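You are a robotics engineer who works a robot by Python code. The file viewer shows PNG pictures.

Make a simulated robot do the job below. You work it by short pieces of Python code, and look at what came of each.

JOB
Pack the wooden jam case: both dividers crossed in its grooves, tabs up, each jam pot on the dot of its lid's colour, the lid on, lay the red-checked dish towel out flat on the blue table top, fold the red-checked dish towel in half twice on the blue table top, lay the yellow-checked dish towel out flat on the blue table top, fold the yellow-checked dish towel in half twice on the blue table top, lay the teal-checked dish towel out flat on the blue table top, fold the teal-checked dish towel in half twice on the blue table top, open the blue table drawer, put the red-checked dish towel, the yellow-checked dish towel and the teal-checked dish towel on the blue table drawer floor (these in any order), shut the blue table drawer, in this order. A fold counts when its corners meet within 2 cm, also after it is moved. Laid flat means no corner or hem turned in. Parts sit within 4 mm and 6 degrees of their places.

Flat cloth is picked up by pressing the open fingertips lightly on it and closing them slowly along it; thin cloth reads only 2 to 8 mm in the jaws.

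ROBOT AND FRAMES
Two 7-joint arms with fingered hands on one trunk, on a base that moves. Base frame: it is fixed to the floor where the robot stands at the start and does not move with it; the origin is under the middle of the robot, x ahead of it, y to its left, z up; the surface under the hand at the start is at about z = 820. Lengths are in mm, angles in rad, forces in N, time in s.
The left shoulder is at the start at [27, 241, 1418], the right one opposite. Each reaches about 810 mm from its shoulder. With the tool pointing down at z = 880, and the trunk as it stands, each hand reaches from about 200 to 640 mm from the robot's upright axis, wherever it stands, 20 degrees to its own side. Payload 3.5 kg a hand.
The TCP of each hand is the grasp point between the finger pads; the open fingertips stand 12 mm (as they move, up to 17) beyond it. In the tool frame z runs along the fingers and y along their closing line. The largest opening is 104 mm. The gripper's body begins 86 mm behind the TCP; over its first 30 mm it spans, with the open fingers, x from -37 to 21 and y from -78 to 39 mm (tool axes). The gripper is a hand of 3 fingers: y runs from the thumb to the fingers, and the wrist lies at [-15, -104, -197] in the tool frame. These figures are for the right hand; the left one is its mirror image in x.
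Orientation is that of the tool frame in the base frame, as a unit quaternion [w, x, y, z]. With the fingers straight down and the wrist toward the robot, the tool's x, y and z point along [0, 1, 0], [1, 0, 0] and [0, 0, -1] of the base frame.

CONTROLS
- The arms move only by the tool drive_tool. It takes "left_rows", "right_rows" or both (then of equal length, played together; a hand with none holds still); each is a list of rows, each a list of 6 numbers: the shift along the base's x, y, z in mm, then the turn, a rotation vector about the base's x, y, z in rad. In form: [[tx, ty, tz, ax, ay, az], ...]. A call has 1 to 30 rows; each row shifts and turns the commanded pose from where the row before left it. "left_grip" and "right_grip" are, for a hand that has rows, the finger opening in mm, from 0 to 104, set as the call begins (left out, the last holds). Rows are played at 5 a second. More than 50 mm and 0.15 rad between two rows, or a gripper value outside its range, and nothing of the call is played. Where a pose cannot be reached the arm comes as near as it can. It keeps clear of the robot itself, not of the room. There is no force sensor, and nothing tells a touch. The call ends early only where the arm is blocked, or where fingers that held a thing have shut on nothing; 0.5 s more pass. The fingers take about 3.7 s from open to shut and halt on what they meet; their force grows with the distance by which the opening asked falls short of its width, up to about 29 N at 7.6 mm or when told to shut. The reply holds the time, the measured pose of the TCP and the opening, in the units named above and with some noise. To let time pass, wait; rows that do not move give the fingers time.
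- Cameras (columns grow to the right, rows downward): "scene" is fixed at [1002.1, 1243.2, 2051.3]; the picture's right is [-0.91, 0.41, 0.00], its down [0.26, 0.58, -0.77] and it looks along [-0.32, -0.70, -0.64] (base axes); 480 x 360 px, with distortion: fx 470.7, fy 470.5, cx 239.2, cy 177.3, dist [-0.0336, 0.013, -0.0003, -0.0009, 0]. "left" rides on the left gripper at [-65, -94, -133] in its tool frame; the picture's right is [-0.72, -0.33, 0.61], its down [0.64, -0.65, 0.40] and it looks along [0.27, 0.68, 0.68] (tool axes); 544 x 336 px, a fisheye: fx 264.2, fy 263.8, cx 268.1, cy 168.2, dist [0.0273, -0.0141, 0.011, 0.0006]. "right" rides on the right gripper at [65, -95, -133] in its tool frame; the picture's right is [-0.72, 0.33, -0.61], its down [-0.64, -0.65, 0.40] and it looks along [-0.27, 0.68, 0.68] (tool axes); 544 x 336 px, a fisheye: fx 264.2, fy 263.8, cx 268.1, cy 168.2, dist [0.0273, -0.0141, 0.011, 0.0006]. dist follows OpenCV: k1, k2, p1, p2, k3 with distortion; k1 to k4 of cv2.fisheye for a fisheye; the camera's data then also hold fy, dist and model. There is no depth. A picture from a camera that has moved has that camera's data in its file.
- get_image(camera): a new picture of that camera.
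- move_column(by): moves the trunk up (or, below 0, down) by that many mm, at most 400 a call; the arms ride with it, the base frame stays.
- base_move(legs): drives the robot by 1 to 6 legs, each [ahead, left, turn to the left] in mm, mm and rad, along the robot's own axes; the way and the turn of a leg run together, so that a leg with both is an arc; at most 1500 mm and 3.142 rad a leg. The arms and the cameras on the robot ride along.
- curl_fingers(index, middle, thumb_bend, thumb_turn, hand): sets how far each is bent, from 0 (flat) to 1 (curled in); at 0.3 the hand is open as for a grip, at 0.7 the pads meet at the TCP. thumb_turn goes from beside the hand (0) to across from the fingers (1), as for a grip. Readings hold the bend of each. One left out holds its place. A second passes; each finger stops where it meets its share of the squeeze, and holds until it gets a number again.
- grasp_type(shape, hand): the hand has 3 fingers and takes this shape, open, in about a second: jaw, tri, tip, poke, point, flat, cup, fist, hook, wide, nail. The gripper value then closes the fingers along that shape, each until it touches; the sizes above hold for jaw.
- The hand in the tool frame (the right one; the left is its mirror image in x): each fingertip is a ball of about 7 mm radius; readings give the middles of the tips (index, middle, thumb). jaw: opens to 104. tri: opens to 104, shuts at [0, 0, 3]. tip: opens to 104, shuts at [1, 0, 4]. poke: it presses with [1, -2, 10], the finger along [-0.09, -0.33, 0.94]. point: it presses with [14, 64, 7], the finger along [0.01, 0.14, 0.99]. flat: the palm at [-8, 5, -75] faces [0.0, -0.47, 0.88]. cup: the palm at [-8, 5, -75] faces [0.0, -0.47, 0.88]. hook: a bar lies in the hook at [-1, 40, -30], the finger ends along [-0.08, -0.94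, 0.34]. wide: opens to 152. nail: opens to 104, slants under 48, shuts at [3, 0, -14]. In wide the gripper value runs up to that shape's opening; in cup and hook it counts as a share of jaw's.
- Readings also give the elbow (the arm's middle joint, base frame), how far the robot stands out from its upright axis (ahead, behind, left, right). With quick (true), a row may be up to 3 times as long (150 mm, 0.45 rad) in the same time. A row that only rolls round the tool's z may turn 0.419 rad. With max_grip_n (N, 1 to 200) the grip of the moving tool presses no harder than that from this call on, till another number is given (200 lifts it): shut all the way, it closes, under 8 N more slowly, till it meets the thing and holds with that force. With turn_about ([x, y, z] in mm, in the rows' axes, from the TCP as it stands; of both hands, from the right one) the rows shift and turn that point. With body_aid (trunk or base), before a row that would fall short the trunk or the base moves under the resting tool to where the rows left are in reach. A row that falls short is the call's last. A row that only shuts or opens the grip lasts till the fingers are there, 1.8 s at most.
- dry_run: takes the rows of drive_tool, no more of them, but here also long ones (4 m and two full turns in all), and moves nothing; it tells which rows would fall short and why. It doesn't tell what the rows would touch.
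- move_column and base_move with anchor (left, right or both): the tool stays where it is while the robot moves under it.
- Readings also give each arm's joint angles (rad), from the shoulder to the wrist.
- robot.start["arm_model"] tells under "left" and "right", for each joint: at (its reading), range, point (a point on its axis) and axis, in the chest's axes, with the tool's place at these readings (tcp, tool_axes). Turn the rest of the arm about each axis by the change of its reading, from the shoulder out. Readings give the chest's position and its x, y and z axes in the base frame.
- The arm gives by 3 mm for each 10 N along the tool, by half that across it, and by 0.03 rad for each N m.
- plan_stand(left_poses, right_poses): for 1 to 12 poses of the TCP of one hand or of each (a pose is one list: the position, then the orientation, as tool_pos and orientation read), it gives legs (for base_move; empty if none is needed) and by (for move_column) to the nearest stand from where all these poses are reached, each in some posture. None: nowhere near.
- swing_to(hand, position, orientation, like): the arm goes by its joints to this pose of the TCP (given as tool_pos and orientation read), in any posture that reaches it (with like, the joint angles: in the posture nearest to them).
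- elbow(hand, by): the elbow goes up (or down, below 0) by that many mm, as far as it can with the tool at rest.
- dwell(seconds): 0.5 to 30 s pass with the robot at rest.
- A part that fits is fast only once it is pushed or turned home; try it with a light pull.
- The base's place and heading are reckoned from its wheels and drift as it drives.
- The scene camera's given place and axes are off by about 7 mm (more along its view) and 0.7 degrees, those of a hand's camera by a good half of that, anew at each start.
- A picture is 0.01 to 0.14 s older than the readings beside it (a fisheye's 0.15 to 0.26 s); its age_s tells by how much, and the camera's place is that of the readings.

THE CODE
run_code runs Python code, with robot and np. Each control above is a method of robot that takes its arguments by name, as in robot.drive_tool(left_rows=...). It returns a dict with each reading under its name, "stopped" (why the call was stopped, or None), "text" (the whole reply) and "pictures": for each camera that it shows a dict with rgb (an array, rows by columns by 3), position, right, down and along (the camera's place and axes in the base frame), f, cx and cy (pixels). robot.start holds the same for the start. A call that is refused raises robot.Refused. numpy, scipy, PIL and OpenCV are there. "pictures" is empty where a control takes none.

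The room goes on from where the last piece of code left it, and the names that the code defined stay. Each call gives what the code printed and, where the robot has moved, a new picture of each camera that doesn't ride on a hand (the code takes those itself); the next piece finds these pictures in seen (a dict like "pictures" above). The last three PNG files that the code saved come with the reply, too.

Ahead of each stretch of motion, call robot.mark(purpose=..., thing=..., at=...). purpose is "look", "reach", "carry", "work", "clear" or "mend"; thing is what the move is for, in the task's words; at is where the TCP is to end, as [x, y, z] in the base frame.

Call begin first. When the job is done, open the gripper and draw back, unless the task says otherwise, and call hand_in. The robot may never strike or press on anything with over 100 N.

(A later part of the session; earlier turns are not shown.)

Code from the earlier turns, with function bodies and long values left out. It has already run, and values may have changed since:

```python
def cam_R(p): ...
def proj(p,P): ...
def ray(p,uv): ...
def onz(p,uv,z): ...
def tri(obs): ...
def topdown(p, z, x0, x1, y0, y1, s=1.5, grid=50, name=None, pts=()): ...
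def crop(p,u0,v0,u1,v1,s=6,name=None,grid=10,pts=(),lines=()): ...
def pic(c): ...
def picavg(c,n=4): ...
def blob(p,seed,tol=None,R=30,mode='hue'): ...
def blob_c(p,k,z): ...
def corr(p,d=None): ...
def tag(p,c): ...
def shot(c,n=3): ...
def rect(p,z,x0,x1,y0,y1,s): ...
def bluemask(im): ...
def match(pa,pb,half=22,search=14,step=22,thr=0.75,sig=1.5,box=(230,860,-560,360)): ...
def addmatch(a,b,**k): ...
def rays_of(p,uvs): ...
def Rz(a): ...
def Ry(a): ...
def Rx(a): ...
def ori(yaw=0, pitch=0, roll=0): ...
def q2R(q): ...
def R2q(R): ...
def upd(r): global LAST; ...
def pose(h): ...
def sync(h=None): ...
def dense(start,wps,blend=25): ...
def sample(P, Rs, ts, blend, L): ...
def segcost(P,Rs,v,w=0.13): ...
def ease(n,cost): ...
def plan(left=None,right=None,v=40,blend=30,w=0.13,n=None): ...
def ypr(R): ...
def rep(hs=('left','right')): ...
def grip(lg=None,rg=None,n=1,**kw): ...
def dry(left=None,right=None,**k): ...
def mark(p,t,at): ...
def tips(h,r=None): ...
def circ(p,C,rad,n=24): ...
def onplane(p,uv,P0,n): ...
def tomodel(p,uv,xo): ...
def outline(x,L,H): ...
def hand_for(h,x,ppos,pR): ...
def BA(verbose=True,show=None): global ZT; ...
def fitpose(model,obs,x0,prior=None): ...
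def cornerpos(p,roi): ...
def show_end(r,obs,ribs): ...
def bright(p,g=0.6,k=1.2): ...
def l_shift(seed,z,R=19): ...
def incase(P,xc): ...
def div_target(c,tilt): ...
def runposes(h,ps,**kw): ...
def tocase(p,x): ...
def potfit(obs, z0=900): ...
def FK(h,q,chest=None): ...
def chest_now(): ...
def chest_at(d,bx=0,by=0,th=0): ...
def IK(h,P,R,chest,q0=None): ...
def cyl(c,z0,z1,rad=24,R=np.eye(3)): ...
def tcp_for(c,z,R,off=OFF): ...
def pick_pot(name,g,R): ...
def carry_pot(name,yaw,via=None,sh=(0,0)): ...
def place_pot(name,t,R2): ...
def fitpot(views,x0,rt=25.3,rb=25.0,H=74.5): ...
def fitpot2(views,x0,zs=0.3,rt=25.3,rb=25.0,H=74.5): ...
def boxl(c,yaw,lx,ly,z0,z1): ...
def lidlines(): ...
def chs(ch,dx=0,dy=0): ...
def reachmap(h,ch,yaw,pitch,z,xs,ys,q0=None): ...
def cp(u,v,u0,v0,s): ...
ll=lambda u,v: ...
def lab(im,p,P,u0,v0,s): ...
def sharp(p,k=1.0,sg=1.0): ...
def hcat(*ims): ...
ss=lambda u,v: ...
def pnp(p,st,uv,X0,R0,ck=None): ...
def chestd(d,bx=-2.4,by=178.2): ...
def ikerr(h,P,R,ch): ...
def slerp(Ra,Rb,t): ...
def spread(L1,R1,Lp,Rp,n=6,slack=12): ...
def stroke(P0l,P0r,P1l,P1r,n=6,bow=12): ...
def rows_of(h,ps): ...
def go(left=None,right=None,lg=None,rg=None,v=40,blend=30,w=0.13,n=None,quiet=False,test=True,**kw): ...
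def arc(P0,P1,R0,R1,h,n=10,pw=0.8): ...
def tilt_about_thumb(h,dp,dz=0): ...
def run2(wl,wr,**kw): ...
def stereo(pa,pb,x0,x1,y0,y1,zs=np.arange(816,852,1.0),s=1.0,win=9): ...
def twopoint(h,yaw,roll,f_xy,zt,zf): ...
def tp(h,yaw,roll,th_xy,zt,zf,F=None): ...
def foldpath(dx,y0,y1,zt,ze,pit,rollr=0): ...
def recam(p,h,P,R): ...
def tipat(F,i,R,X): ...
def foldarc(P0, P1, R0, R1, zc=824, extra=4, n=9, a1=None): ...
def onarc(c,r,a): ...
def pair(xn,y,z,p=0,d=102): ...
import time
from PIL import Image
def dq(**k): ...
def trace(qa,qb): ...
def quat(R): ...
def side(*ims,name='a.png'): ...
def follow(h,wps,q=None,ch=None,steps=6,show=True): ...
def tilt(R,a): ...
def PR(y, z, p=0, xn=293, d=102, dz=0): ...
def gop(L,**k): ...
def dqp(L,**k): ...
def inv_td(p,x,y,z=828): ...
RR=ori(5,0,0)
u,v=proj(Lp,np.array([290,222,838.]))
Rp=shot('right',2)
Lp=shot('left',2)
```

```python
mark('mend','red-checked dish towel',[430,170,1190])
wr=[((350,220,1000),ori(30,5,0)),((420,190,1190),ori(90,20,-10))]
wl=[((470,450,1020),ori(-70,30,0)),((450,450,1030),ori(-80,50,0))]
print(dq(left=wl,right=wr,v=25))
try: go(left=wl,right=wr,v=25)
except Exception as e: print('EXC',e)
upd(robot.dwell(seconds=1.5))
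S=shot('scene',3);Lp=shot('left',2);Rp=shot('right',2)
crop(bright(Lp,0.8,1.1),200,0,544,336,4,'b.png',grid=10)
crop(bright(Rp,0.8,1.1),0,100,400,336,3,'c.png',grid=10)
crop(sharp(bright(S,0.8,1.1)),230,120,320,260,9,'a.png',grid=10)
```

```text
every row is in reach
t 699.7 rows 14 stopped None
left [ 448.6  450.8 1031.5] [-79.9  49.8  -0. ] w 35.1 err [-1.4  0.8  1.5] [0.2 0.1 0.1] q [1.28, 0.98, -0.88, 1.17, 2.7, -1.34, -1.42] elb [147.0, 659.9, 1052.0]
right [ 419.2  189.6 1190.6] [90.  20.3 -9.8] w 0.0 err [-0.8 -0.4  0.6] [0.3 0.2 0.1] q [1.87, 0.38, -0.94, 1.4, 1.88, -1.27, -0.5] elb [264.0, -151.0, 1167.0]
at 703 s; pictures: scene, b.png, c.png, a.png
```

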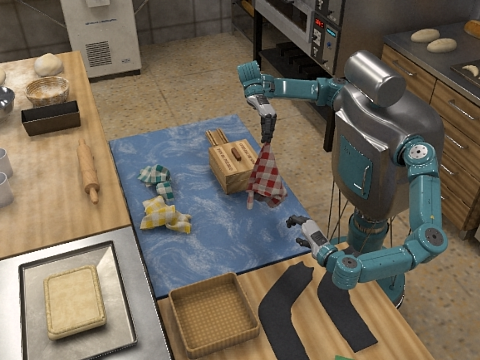

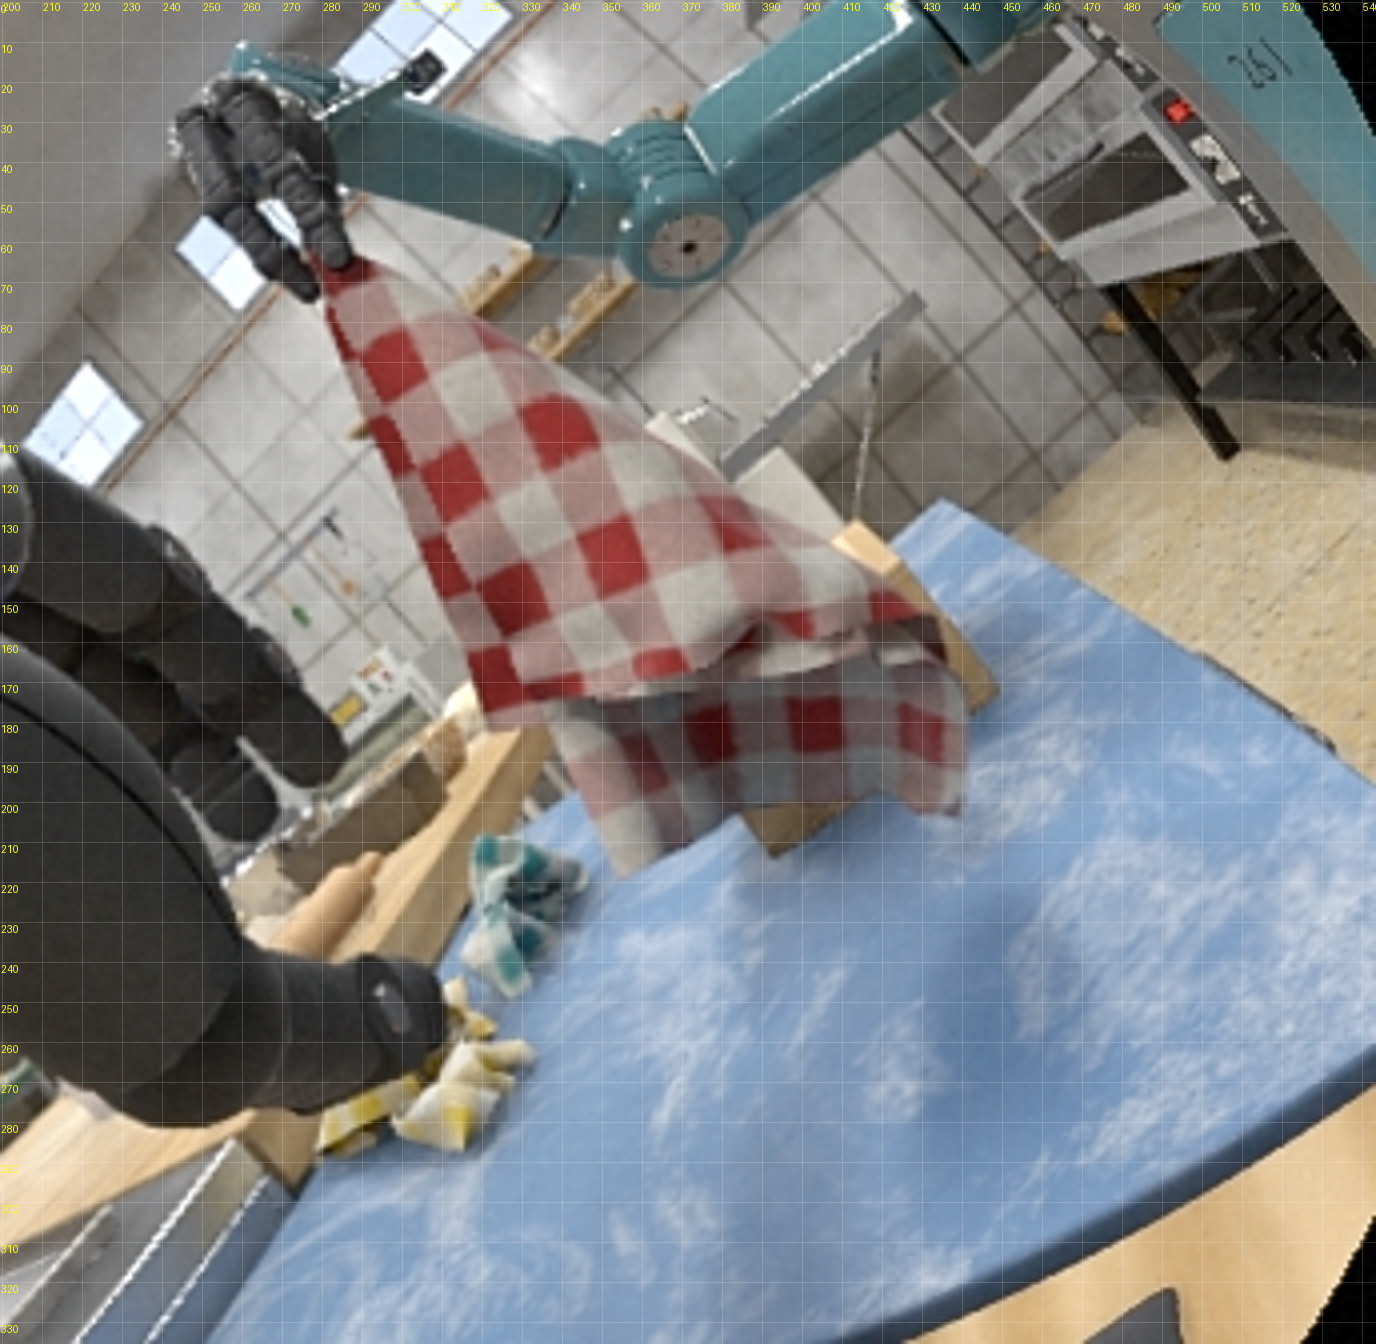

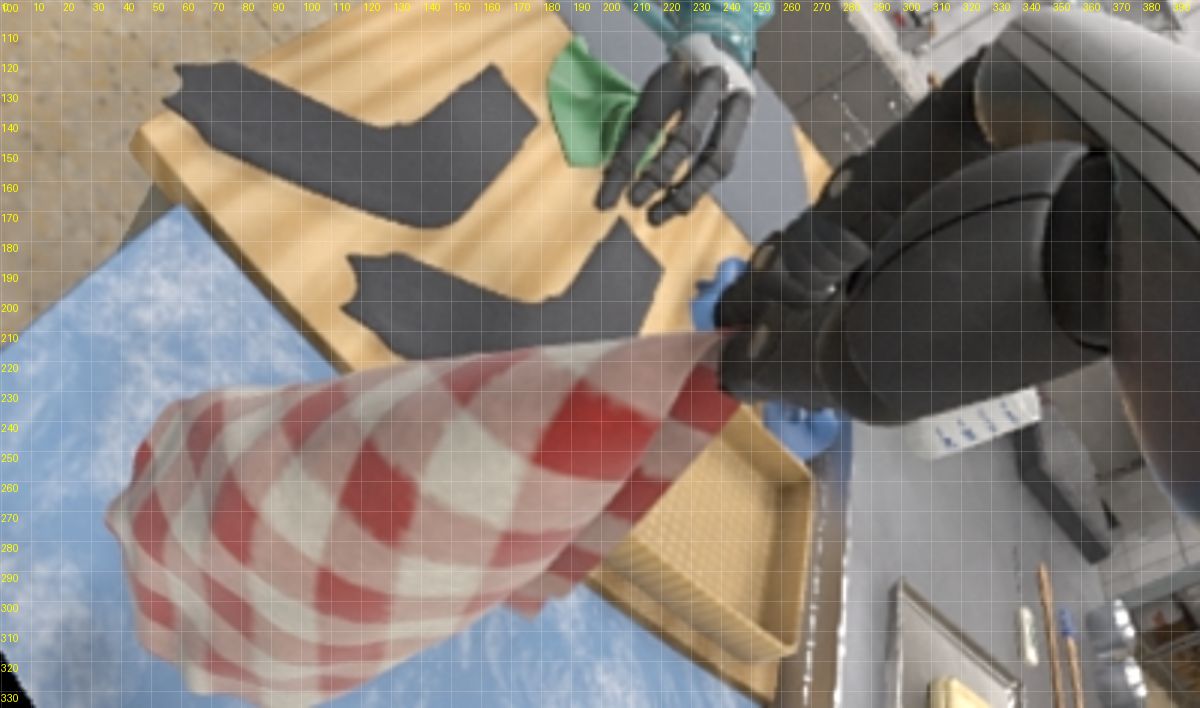

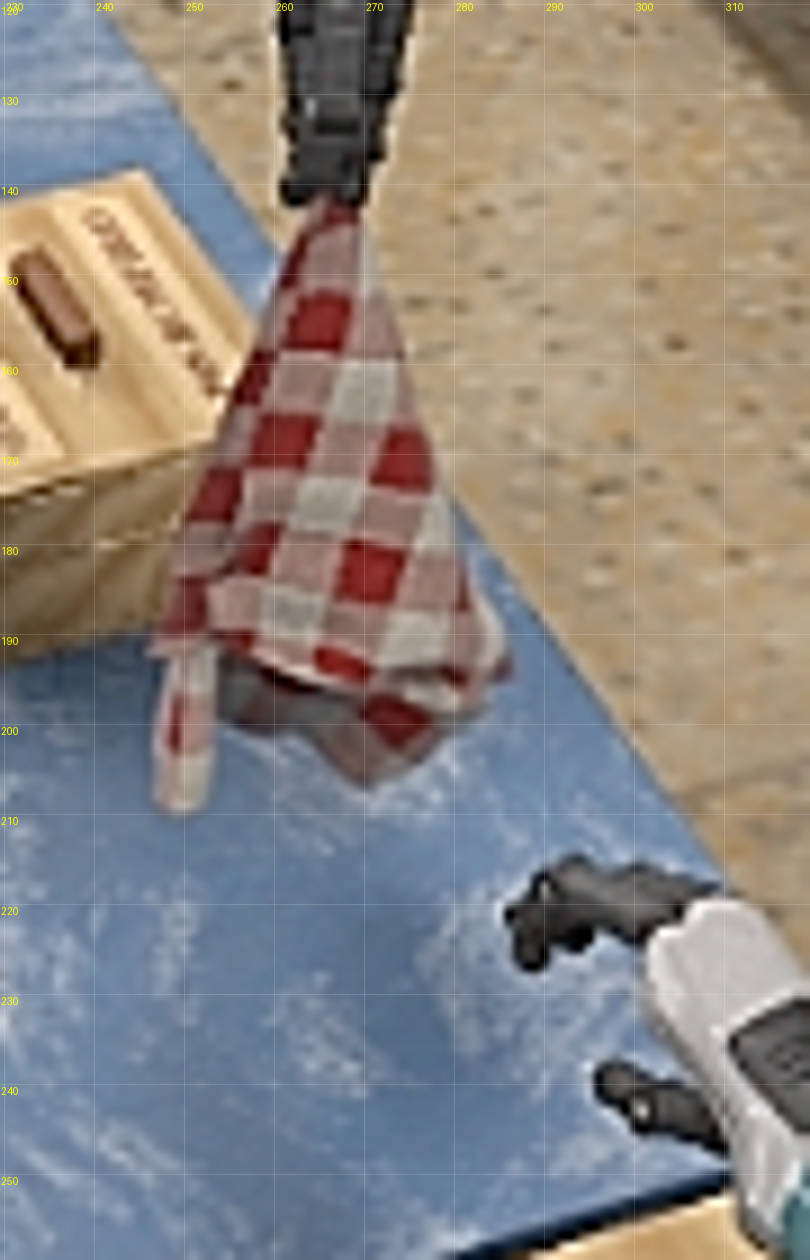

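```python
a=crop(sharp(bright(Lp,0.75,1.1)),300,135,390,225,10,None,grid=10)
b=crop(sharp(bright(S,0.8,1.1)),240,168,280,213,20,None,grid=5)
side(a,b,name='a.png')
crop(sharp(bright(Rp,0.75,1.1)),140,250,240,320,10,'b.png',grid=10)
```

```text
at 703 s; pictures: a.png, b.png
```

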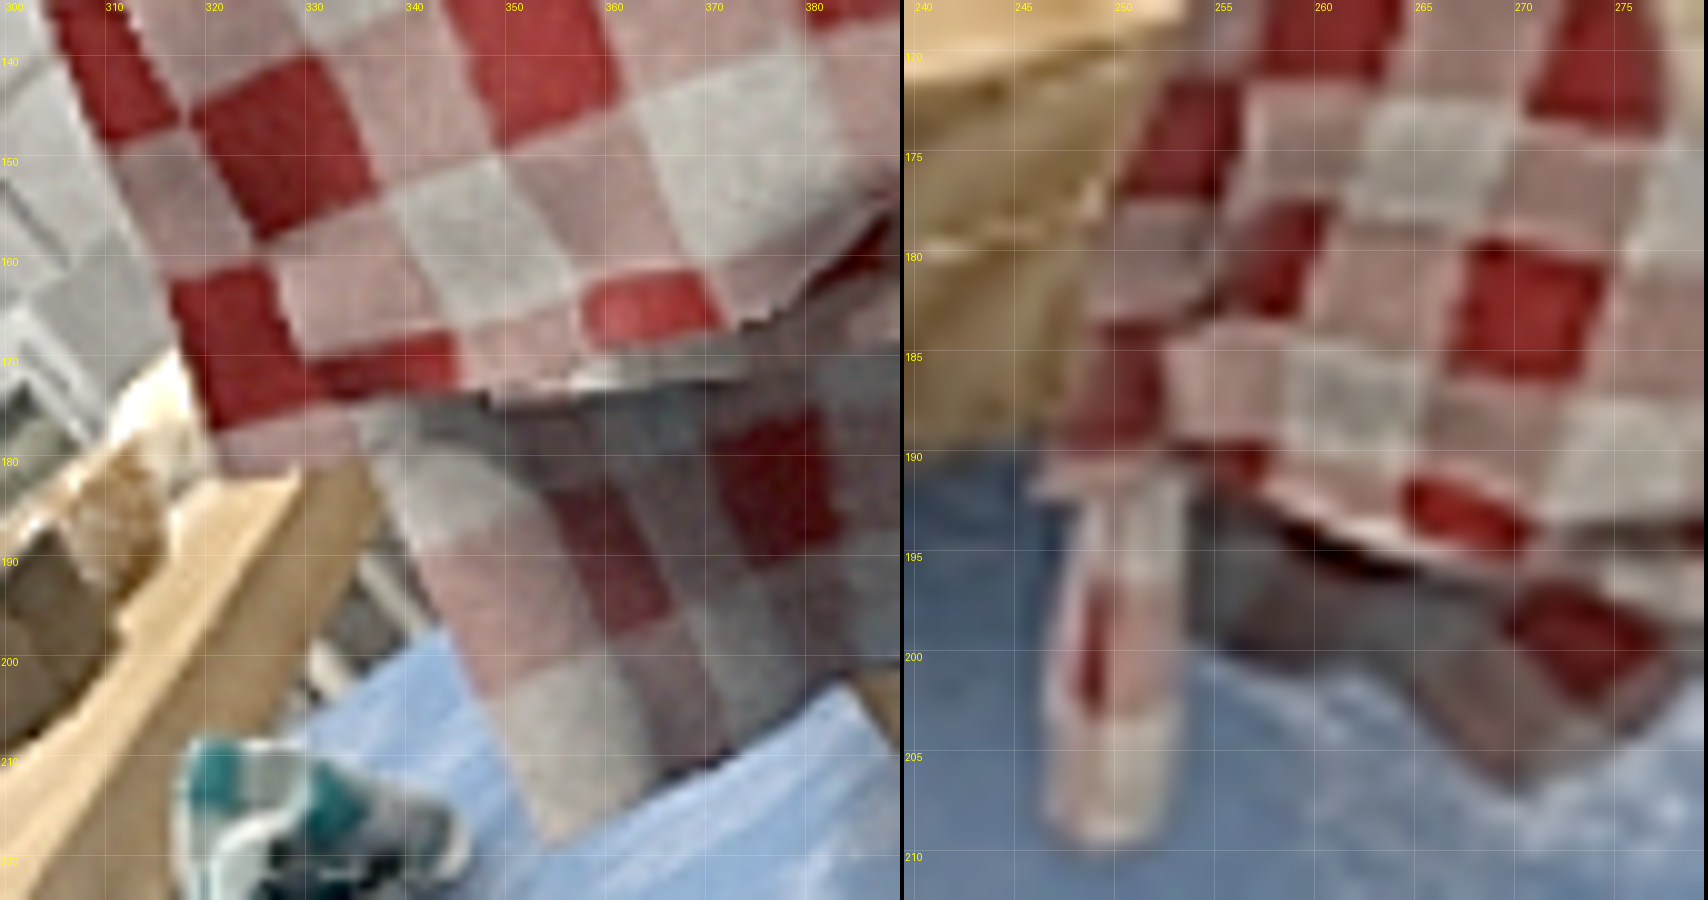

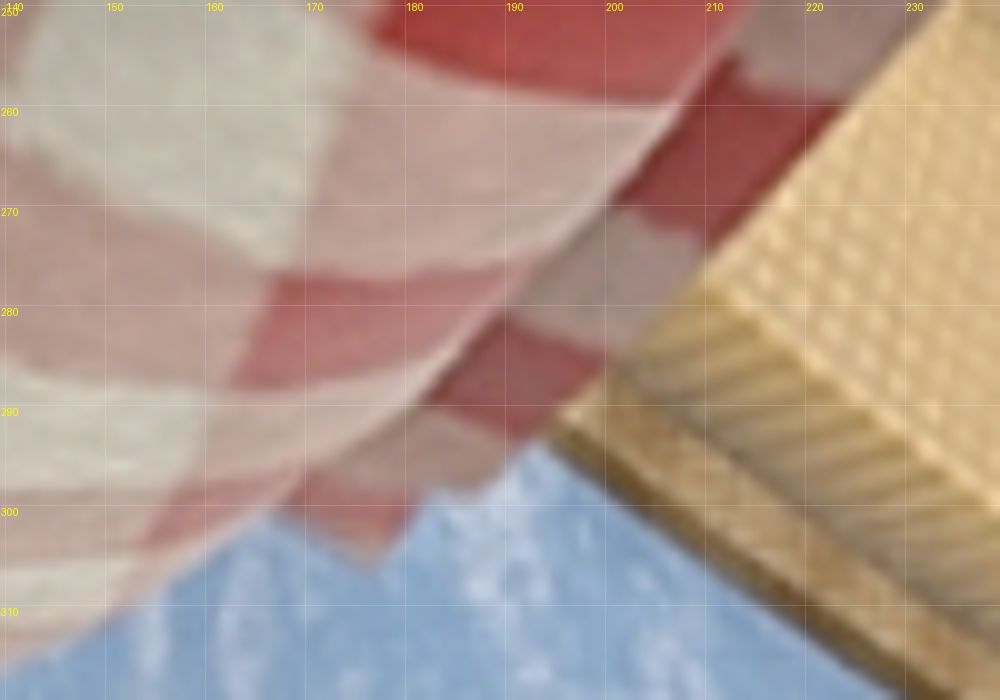

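```python
for nm,a,b in (('L2 tip',(321.7,182.3),(245.8,192)),('L2 red/pink',(320.3,177.5),(247,190)),('L2 red top',(316.3,162.3),(249,183.7)),('L3 tip',(331,174.5),(252.5,191)),('L3 row',(345.3,173.3),(257.5,192.5)),('L3 p/r in',(340,153.5),(260,183.3)),('L3 valley',(325.5,158.5),(255.5,183.5)),('L3 hem 2',(372,167.3),(270.5,196)),('tube end',(355,219),(249,210)),('L4?',(437,203),(270,207))):
    X,res=tri([(Lp,a),(S,b)]); print(nm,X.round(1),res)
print(tri([(Lp,(321.7,182.3)),(Rp,(177,307))]))
print(tri([(Lp,(321.7,182.3)),(Rp,(177,307)),(S,(245.8,192))]))
print(Lp['position'],Rp['position'])
```

```text
L2 tip [ 497.2  203.1 1007.3] [[-0.1, 0.6], [0.1, -0.2]]
L2 red/pink [ 493.3  203.6 1014.8] [[-0.1, 0.4], [0.1, -0.1]]
L2 red top [ 483.9  199.4 1036.4] [[-0.1, 0.7], [0.2, -0.3]]
L3 tip [ 475.5  209.3 1008.4] [[-0.1, 0.4], [0.1, -0.2]]
L3 row [457.1 210.9 996.3] [[-0.1, 0.6], [0.1, -0.2]]
L3 p/r in [ 444.7  201.5 1024.2] [[0.1, -0.3], [-0.1, 0.1]]
L3 valley [ 464.8  206.5 1033.5] [[0.2, -0.9], [-0.2, 0.3]]
L3 hem 2 [417.4 231.1 982. ] [[-0.1, 0.6], [0.1, -0.2]]
tube end [490.  215.1 931.3] [[-0.1, 0.6], [0.1, -0.3]]
L4? [376.4 159.4 850.5] [[0.0, -0.1], [-0.0, 0.0]]
(array([ 496.1,  200.2, 1006.8]), [[0.9, -0.1], [1.2, 0.1]])
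(array([ 496.6,  201. , 1005.9]), [[1.0, 0.7], [1.2, -0.2], [0.0, -0.3]])
[ 363.67  593.99 1046.39] [ 334.28   54.17 1272.28]
at 703 s; pictures: none, as the robot has not moved
```

```python
def frame(z,y):
    z=np.array(z,float); z/=np.linalg.norm(z); y=np.array(y,float); y-=z*(y@z); y/=np.linalg.norm(y); return np.c_[np.cross(y,z),y,z]
def hz(az,el=0):   # left hand, fingers pointing along azimuth az, thumb on the robot side
    a=np.radians(az); e=np.radians(el); return frame([np.cos(a)*np.cos(e),np.sin(a)*np.cos(e),np.sin(e)],[-np.sin(a),np.cos(a),0])
print(hz(-110))
for yaw,P in ((135,(370,170,1180)),(150,(350,150,1170)),(150,(320,150,1160))):
    for pp,rr in ((20,-10),(10,-20)):
        wr=[(P,ori(yaw,pp,rr))]
        a=np.radians(yaw-90+9); C=np.array(P)+[77*np.cos(a),77*np.sin(a),-183]
        Rl=hz(yaw-90-180+9+10,0); wl=[(C-Rl[:,2]*90,Rl),(C,Rl)]
        print(yaw,P,pp,rr,C.round(),dq(right=wr,v=30)[:90],'||',dq(left=wl,v=30)[:90]); follow('right',wr); follow('left',wl)
```

```text
[[ 0.    0.94 -0.34]
 [-0.   -0.34 -0.94]
 [-1.    0.    0.  ]]
135 (370, 170, 1180) 20 -10 [415. 232. 997.] every row is in reach || every row is in reach
   [ 370.  170. 1180.] [ 1.87  0.15 -0.83  0.92  2.22 -1.86 -1.18] 0.0 [ 277.  -83. 1172.]
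   [454.71 313.19 997.  ] [ 1.24  0.78 -1.14  1.24  2.83 -1.   -0.1 ] 0.0 [ 181.  615. 1015.]
   [415.26 232.29 997.  ] [ 1.19  0.77 -1.18  1.54  2.79 -0.69 -0.06] 0.0 [ 177.  612. 1004.]
135 (370, 170, 1180) 10 -20 [415. 232. 997.] every row is in reach || every row is in reach
   [ 370.  170. 1180.] [ 1.87  0.25 -0.85  1.19  2.12 -1.73 -1.2 ] 0.0 [ 273. -113. 1171.]
   [454.71 313.19 997.  ] [ 1.24  0.78 -1.14  1.24  2.83 -1.   -0.1 ] 0.0 [ 181.  615. 1015.]
   [415.26 232.29 997.  ] [ 1.19  0.77 -1.18  1.54  2.79 -0.69 -0.06] 0.0 [ 177.  612. 1004.]
150 (350, 150, 1170) 20 -10 [378. 222. 987.] every row is in reach || every row is in reach
   [ 350.  150. 1170.] [ 1.98  0.17 -1.15  0.84  2.54 -1.98 -1.44] 0.0 [ 271.  -84. 1196.]
   [394.77 310.23 987.  ] [ 0.87  1.05 -0.93  1.83  2.83 -0.47 -0.14] 0.0 [  94.  671. 1001.]
   [377.59 221.89 987.  ] [ 0.99  0.92 -1.12  1.97  2.73 -0.18 -0.08] 0.0 [128. 645. 989.]
150 (350, 150, 1170) 10 -20 [378. 222. 987.] every row is in reach || every row is in reach
   [ 350.  150. 1170.] [ 1.84  0.22 -0.82  1.14  2.21 -1.91 -1.37] 0.0 [ 275. -105. 1164.]
   [394.77 310.23 987.  ] [ 0.87  1.05 -0.93  1.83  2.83 -0.47 -0.14] 0.0 [  94.  671. 1001.]
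   [377.59 221.89 987.  ] [ 0.99  0.92 -1.12  1.97  2.73 -0.18 -0.08] 0.0 [128. 645. 989.]
150 (320, 150, 1160) 20 -10 [348. 222. 977.] every row is in reach || every row is in reach
   [ 320.  150. 1160.] [ 1.78  0.18 -0.81  1.12  2.33 -1.96 -1.2 ] 0.0 [ 279.  -93. 1145.]
   [364.77 310.23 977.  ] [ 0.72  1.1  -0.83  1.94  2.83 -0.44 -0.18] 0.0 [ 69. 679. 996.]
   [347.59 221.89 977.  ] [ 0.88  0.96 -1.07  2.07  2.71 -0.14 -0.12] 0.0 [107. 653. 981.]
150 (320, 150, 1160) 10 -20 [348. 222. 977.] every row is in reach || every row is in reach
   [ 320.  150. 1160.] [ 1.78  0.28 -0.81  1.35  2.24 -1.83 -1.26] 0.0 [ 274. -124. 1145.]
   [364.77 310.23 977.  ] [ 0.72  1.1  -0.83  1.94  2.83 -0.44 -0.18] 0.0 [ 69. 679. 996.]
   [347.59 221.89 977.  ] [ 0.88  0.96 -1.07  2.07  2.71 -0.14 -0.12] 0.0 [107. 653. 981.]
at 703 s; pictures: scene
```

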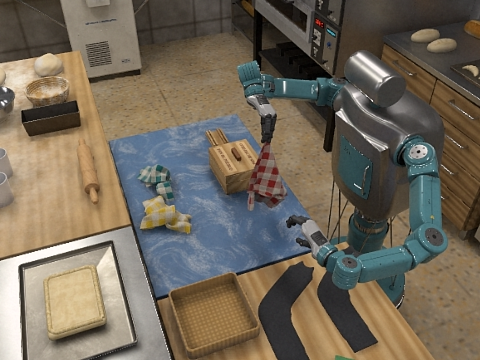

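```python
mark('mend','red-checked dish towel',[440,310,1005])
wr=[((370,165,1185),ori(141,20,-10))]
Rl=hz(-115,0); C=np.array([408,232,1002.]); wl=[(C-Rl[:,2]*95,Rl)]
print(dq(left=wl,right=wr,v=25))
try: go(left=wl,right=wr,v=22,lg=26,w=0.1)
except Exception as e: print('EXC',e)
upd(robot.dwell(seconds=2.5))
S=shot('scene',3);Lp=shot('left',2);Rp=shot('right',2)
crop(bright(Lp,0.8,1.1),130,0,474,336,4,'b.png',grid=10)
crop(bright(Rp,0.8,1.1),0,100,400,336,3,'c.png',grid=10)
crop(sharp(bright(S,0.8,1.1)),240,120,330,260,9,'a.png',grid=10)
```

```text
every row is in reach
t 707.5 rows 18 stopped None
left [ 447.3  318.8 1002.9] [-25.3   0.2 -89.8] w 24.4 err [-0.8  0.7  0.9] [ 0.1 -0.2 -0.3] q [1.02, 0.72, -0.74, 1.31, 2.49, -1.05, 0.11] elb [165.0, 605.0, 976.0]
right [ 370.1  164.8 1184.8] [140.9  20.3 -10.1] w 0.0 err [ 0.1 -0.2 -0.2] [ 0.3  0.2 -0.2] q [1.94, 0.1, -0.9, 0.76, 2.3, -1.96, -1.31] elb [274.0, -68.0, 1190.0]
at 710 s; pictures: scene, b.png, c.png, a.png
```

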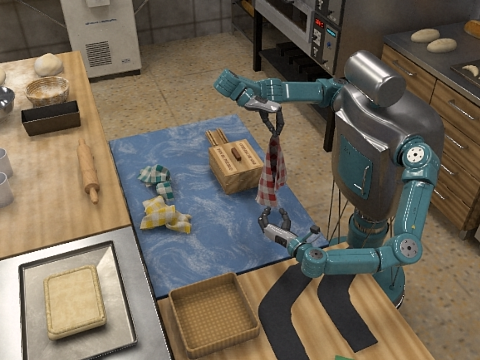

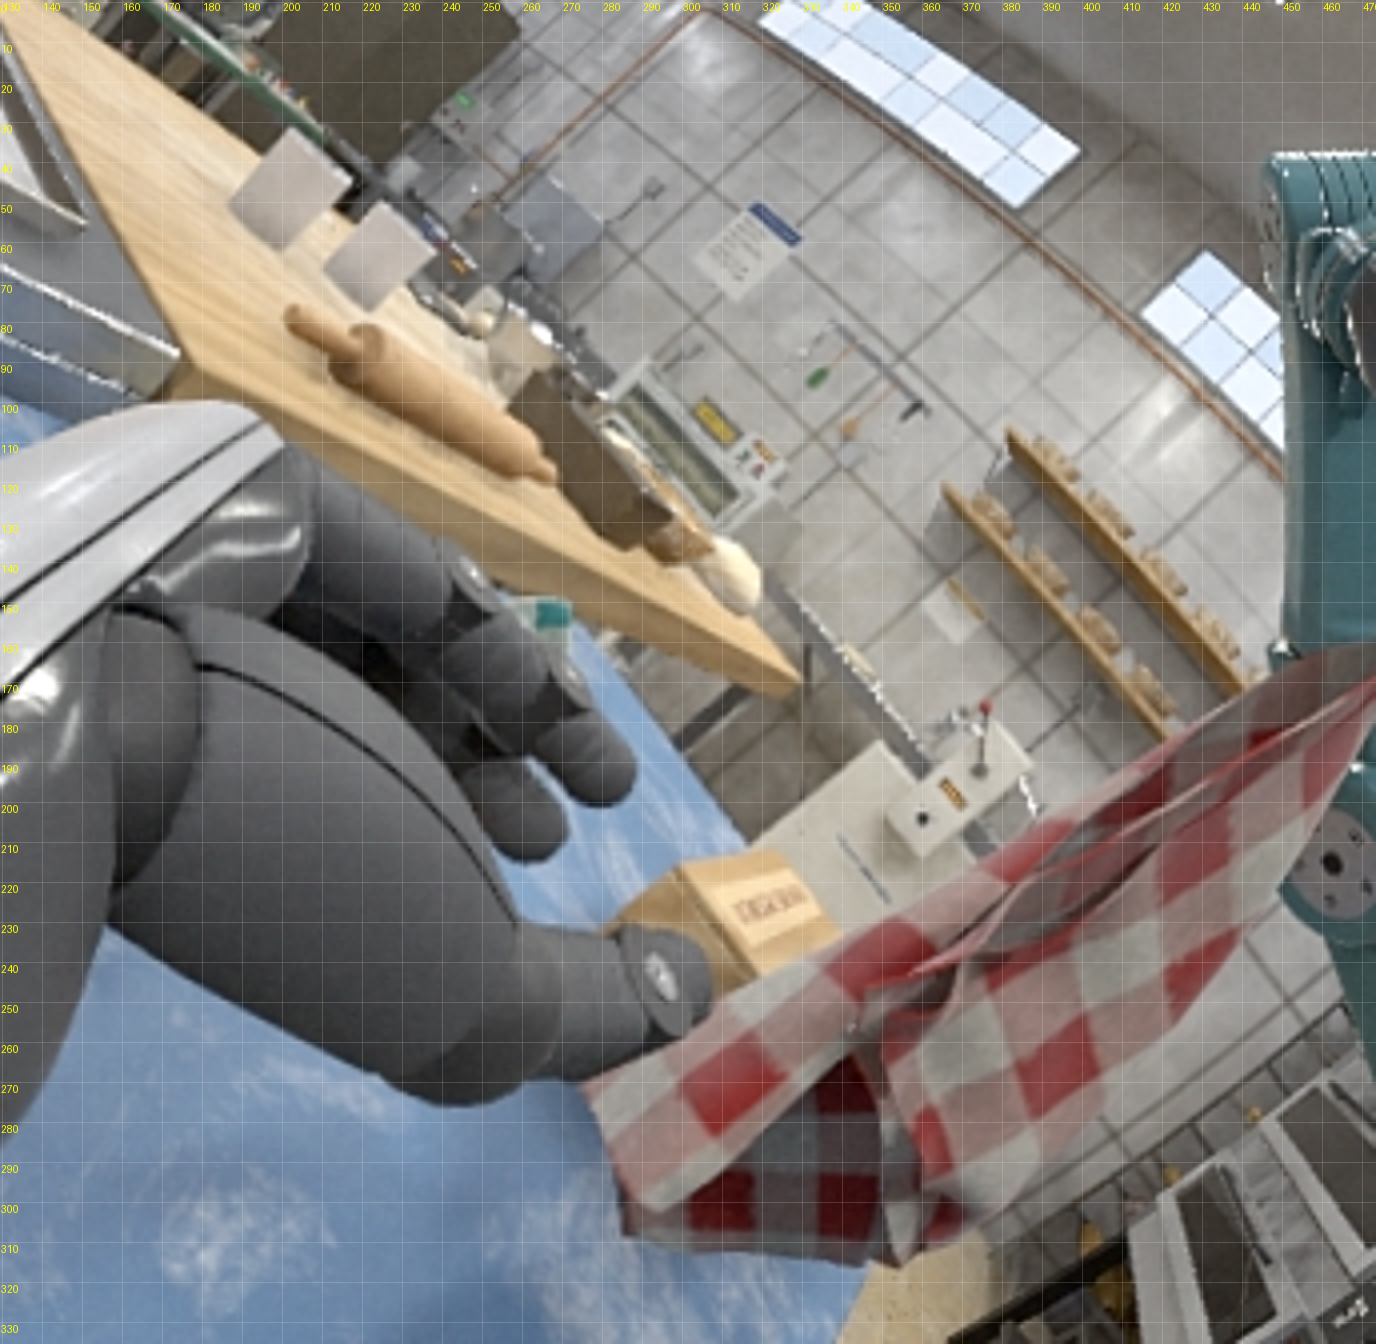

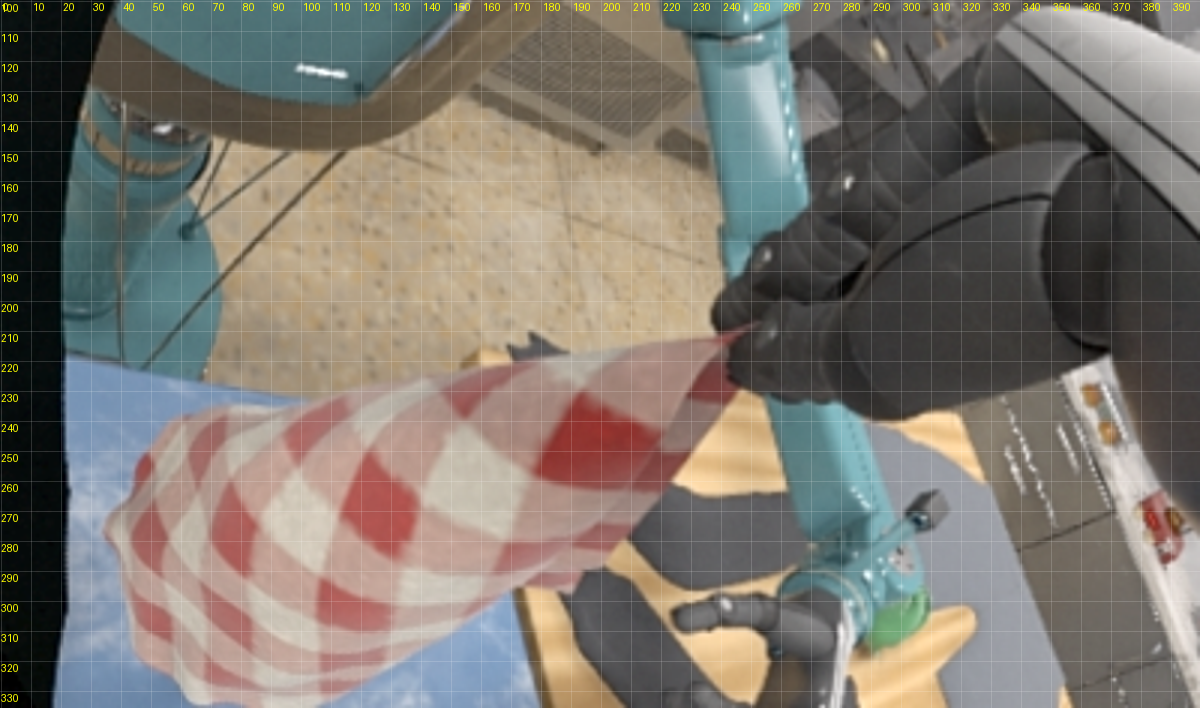

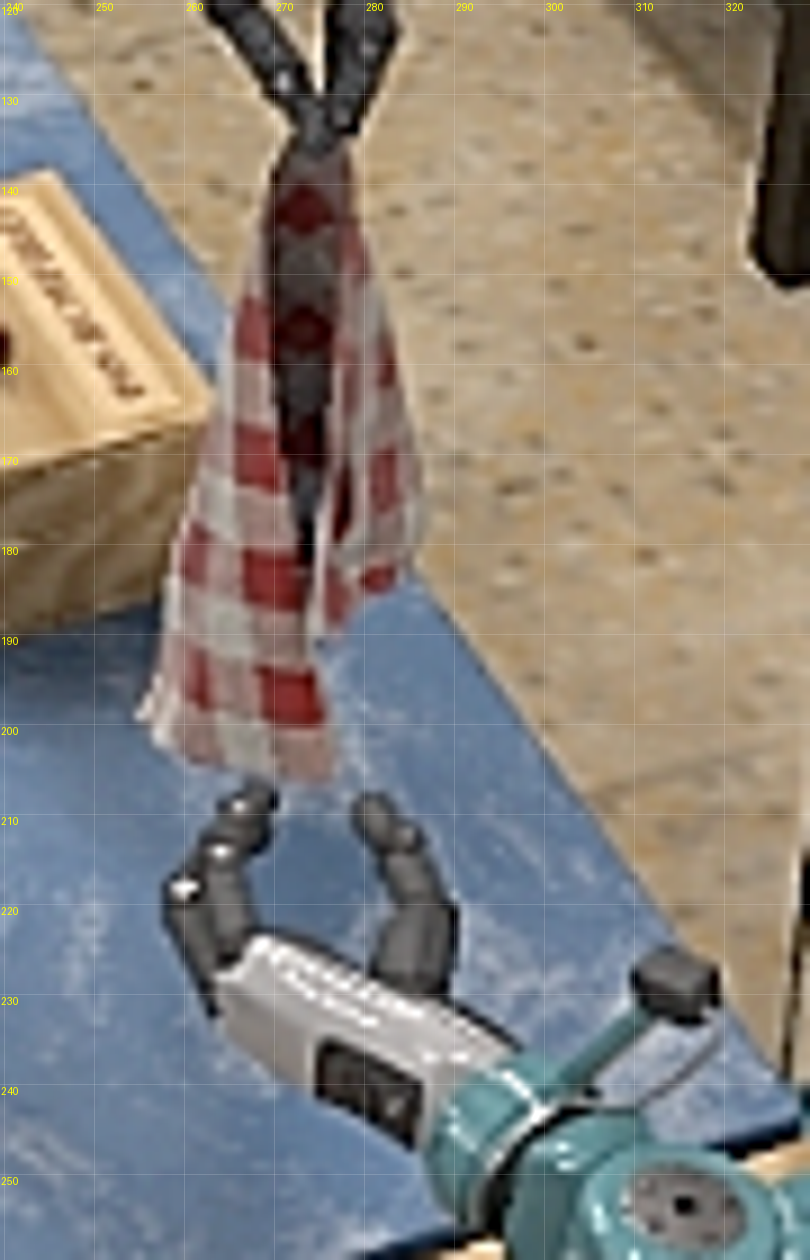

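```python
def rotz_about(X,a,c): return Rz(a)@(np.array(X,float)-c)+c
c0=np.array([419.2,189.6,1190.6]); c1=np.array([370.1,164.8,1184.8])
pred={k:Rz(50.9)@(np.array(v)-c0)+c1 for k,v in dict(L2=(497,202,1007),L3=(475.5,209,1008),L2r=(484,199.4,1036),L3row=(457,211,996)).items()}
print(pred)
a=crop(sharp(bright(Lp,0.75,1.1)),325,205,405,285,11,None,grid=10,pts=list(pred.values()))
b=crop(sharp(bright(S,0.8,1.1)),258,165,293,205,22,None,grid=5,pts=list(pred.values()))
side(a,b,name='a.png')
crop(sharp(bright(Rp,0.75,1.1)),140,250,240,320,10,'b.png',grid=10,pts=list(pred.values()))
```

```text
{'L2': array([ 409.54,  233.  , 1001.2 ]), 'L3': array([ 390.55,  220.73, 1002.2 ]), 'L2r': array([ 403.36,  221.27, 1030.2 ]), 'L3row': array([377.33, 207.63, 990.2 ])}
at 710 s; pictures: a.png, b.png
```

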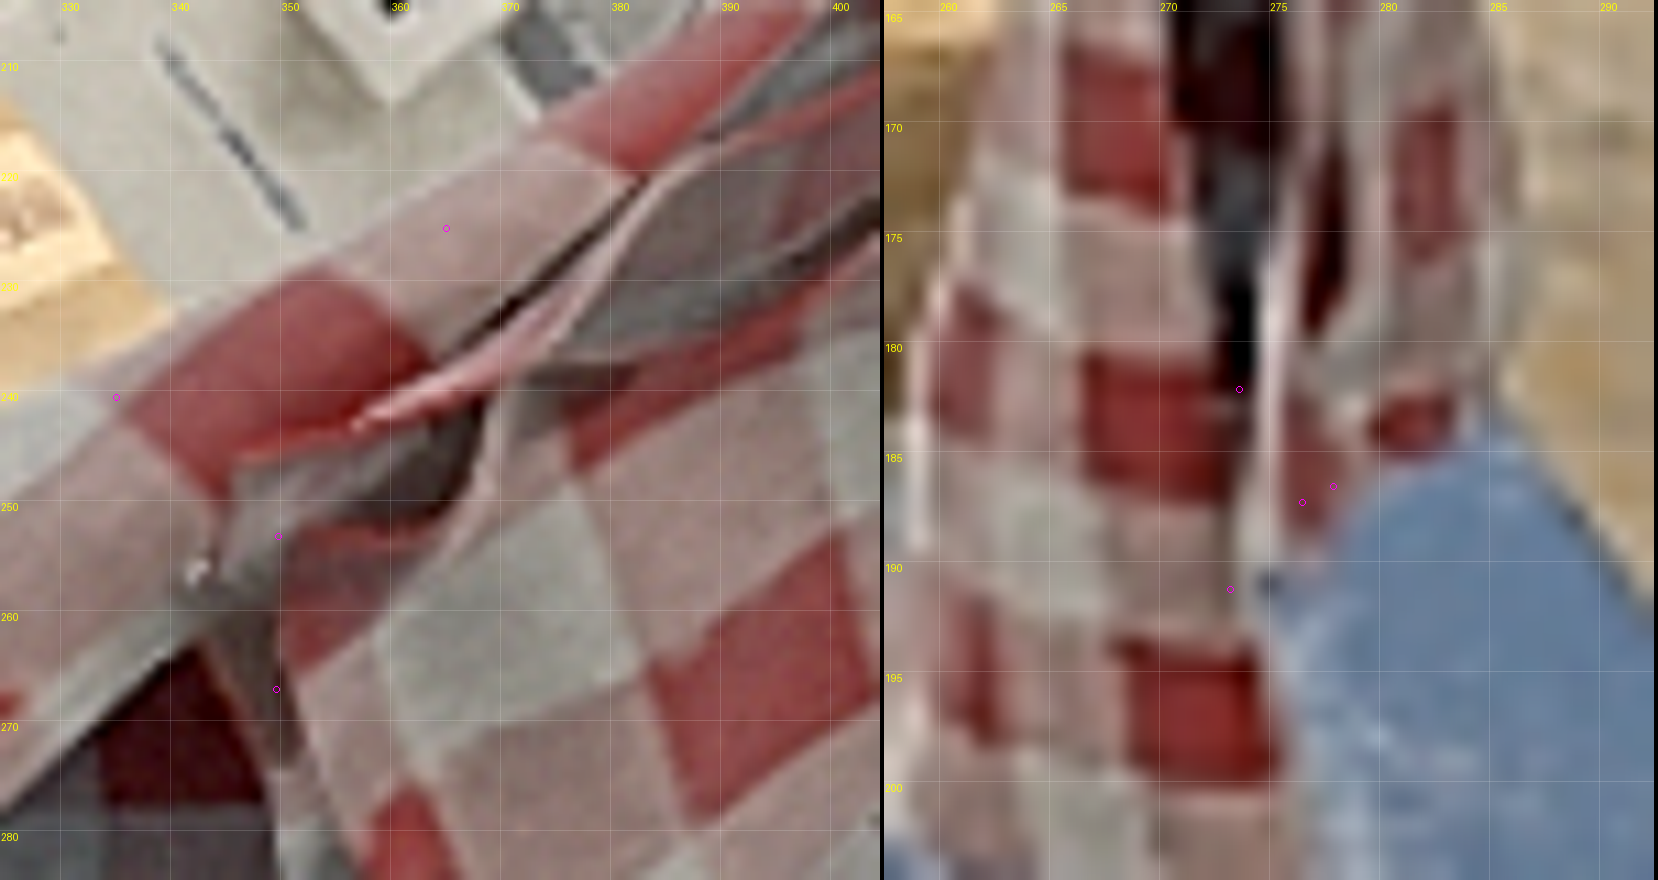

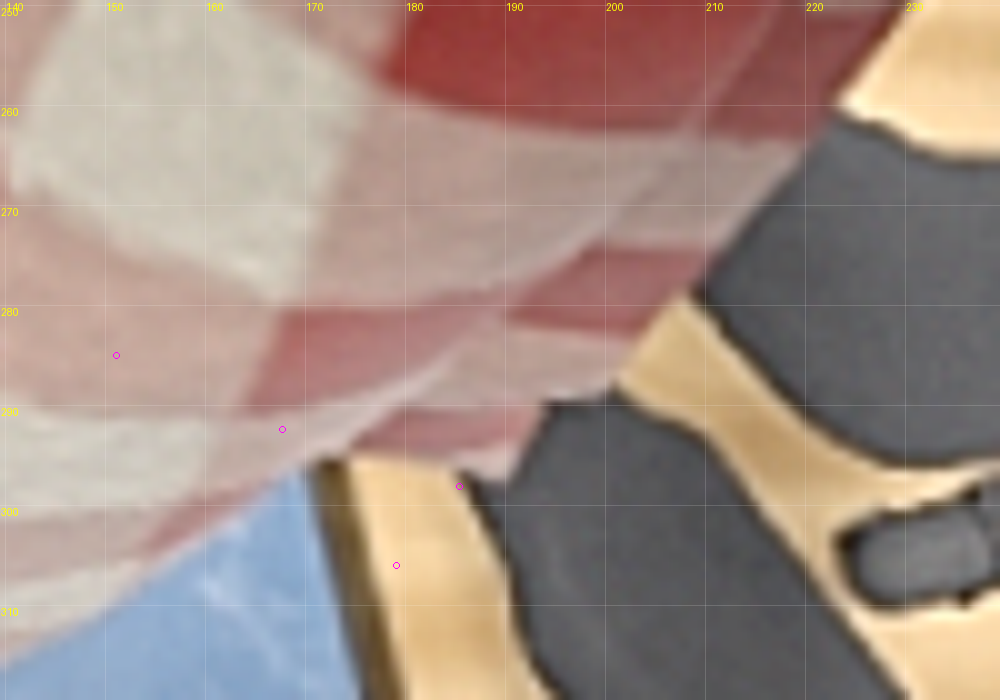

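```python
print('L2 tip',tri([(Lp,(345.5,246.3)),(Rp,(190.5,297.7))]))
print('L2 tip3',tri([(Lp,(345.5,246.3)),(Rp,(190.5,297.7)),(S,(274.6,189.8))]))
print('L2 red/pink',tri([(Lp,(356,243.3)),(Rp,(192,294.5))]))
print('L2 red top',tri([(Lp,(375,235.5)),(Rp,(194,290))]))
print('L2 kink',tri([(Lp,(386,218.5)),(Rp,(201.5,288))]))
print('L3 tip',tri([(Lp,(351,252.5)),(S,(277,189))]))
print('L3 row',tri([(Lp,(352,266)),(S,(278.5,186))]))
print('tube',tri([(Lp,(272,270)),(S,(276,206))]), tri([(Lp,(293,303)),(S,(276,206))]))
```

```text
L2 tip (array([ 401.7,  248.3, 1009.3]), [[-0.7, -0.7], [-0.1, -0.7]])
L2 tip3 (array([ 403.8,  242.1, 1011.2]), [[0.6, -5.2], [-2.3, 1.3], [1.6, 0.4]])
L2 red/pink (array([ 398.4,  245. , 1017.4]), [[-1.0, -1.0], [-0.1, -1.0]])
L2 red top (array([ 393.8,  235.8, 1033.1]), [[-1.9, -1.7], [-0.2, -1.9]])
L2 kink (array([ 397.1,  231.1, 1050. ]), [[-0.1, -0.1], [-0.0, -0.1]])
L3 tip (array([ 393. ,  231. , 1005.1]), [[-1.6, -0.6], [0.4, -0.3]])
L3 row (array([376.7, 209.3, 993.6]), [[0.5, 0.2], [-0.1, 0.1]])
tube (array([417. , 265.6, 954.8]), [[8.5, 0.6], [-0.9, 2.0]]) (array([383.4, 219.6, 916.6]), [[-4.8, -1.2], [0.9, -1.2]])
at 710 s; pictures: none, as the robot has not moved
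```

```python
upd(robot.dwell(seconds=3))
ims=[];ims2=[]
for i in range(4):
    Lp=shot('left',1);Rp=shot('right',1)
    ims.append(crop(bright(Lp,0.75,1.1),325,215,395,285,6,None,grid=10)); ims2.append(crop(bright(Rp,0.75,1.1),150,260,220,320,6,None,grid=10))
    time.sleep(0.17)
Image.fromarray(np.vstack([np.hstack([np.array(i) for i in ims]),np.hstack([np.array(i) for i in ims2])])).save('a.png')
```

```text
at 713 s; pictures: scene, a.png
```

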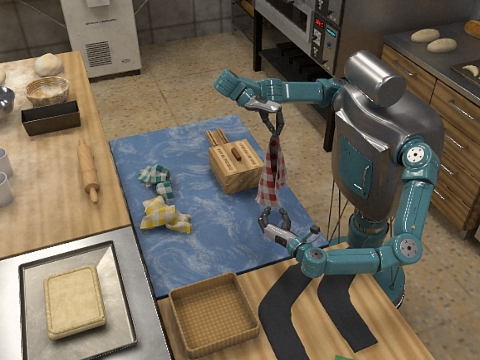

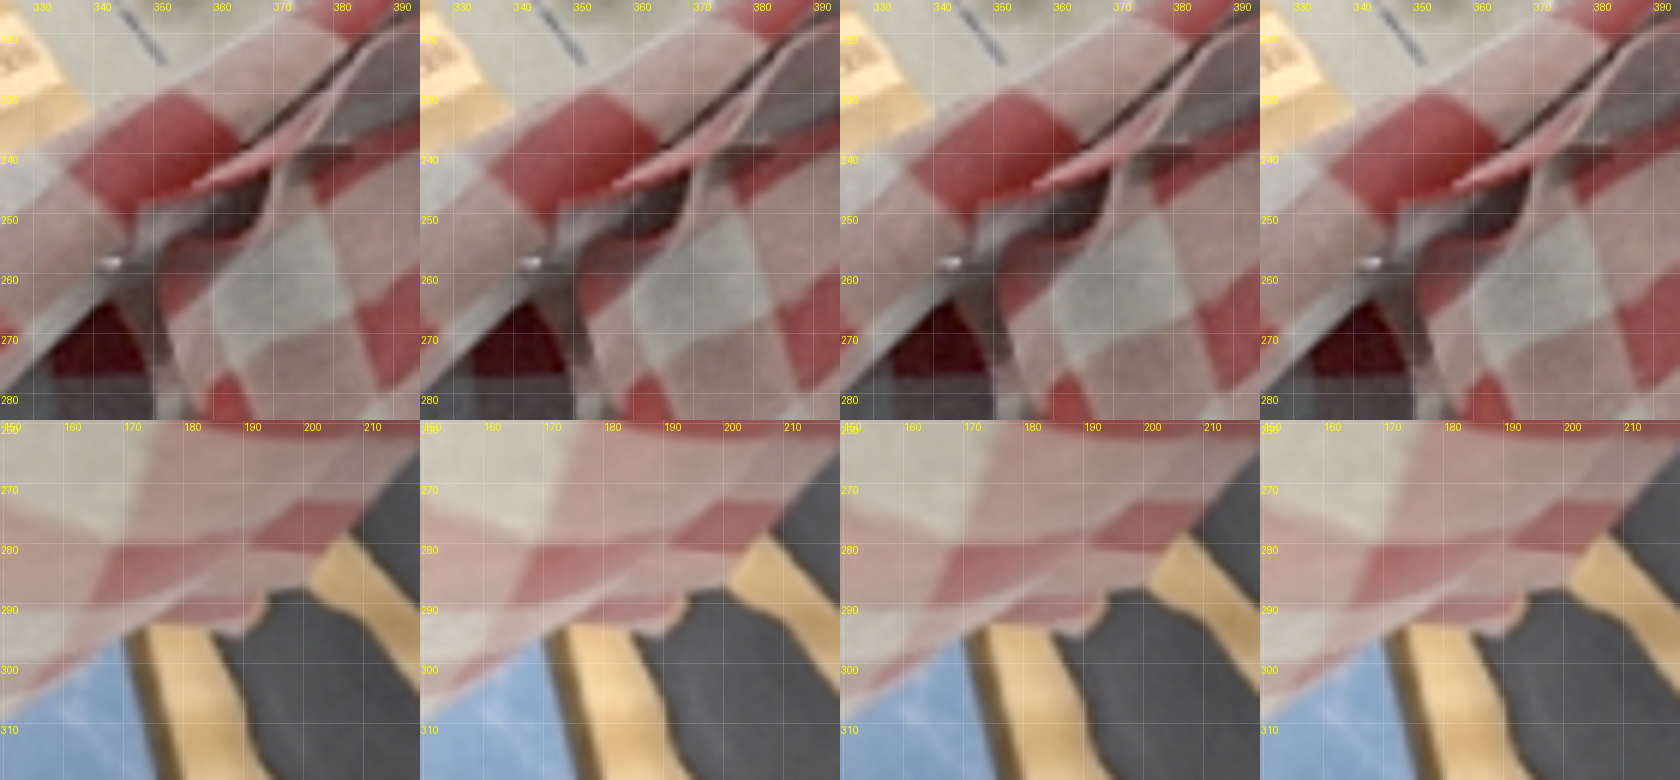

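```python
T,res=tri([(Lp,(346.7,249)),(Rp,(190,295))]); print(T,res)
Rl=hz(-113,0)
# thumb/index line sits about 3 mm above the TCP; ball centres 3.5 beyond it; closed pinch 3 mm toward the thumb
P=T+Rl[:,2]*4.5+np.array([0,0,0.5])+Rl[:,1]*2
print(P)
mark('mend','red-checked dish towel',P.round().tolist())
try: go(left=[(P-Rl[:,2]*30,Rl),(P,Rl)],v=12,lg=22,blend=10)
except Exception as e: print('EXC',e)
print(tips('left'))
S=shot('scene',3);Lp=shot('left',2);Rp=shot('right',2)
a=crop(sharp(bright(Lp,0.75,1.1)),235,160,345,270,8,None,grid=10)
b=crop(sharp(bright(Rp,0.75,1.1)),150,250,240,336,9,None,grid=10)
side(a,b,name='a.png')
```

```text
[ 398.8  249.1 1008.9] [[-0.3, -0.3], [-0.0, -0.3]]
[ 398.88  244.18 1009.4 ]
t 715.3 rows 9 stopped None
left [ 398.   245.1 1010.6] [-23.2   0.3 -89.7] w 22.1 err [-0.9  0.9  1.2] [ 0.2 -0.4 -0.2] q [0.94, 0.78, -0.81, 1.7, 2.4, -0.69, 0.25] elb [145.0, 617.0, 966.0]
[[ 412.94  234.1  1017.27]
 [ 413.34  234.03  999.37]
 [ 378.79  249.52 1010.68]]
at 715 s; pictures: scene, a.png
```

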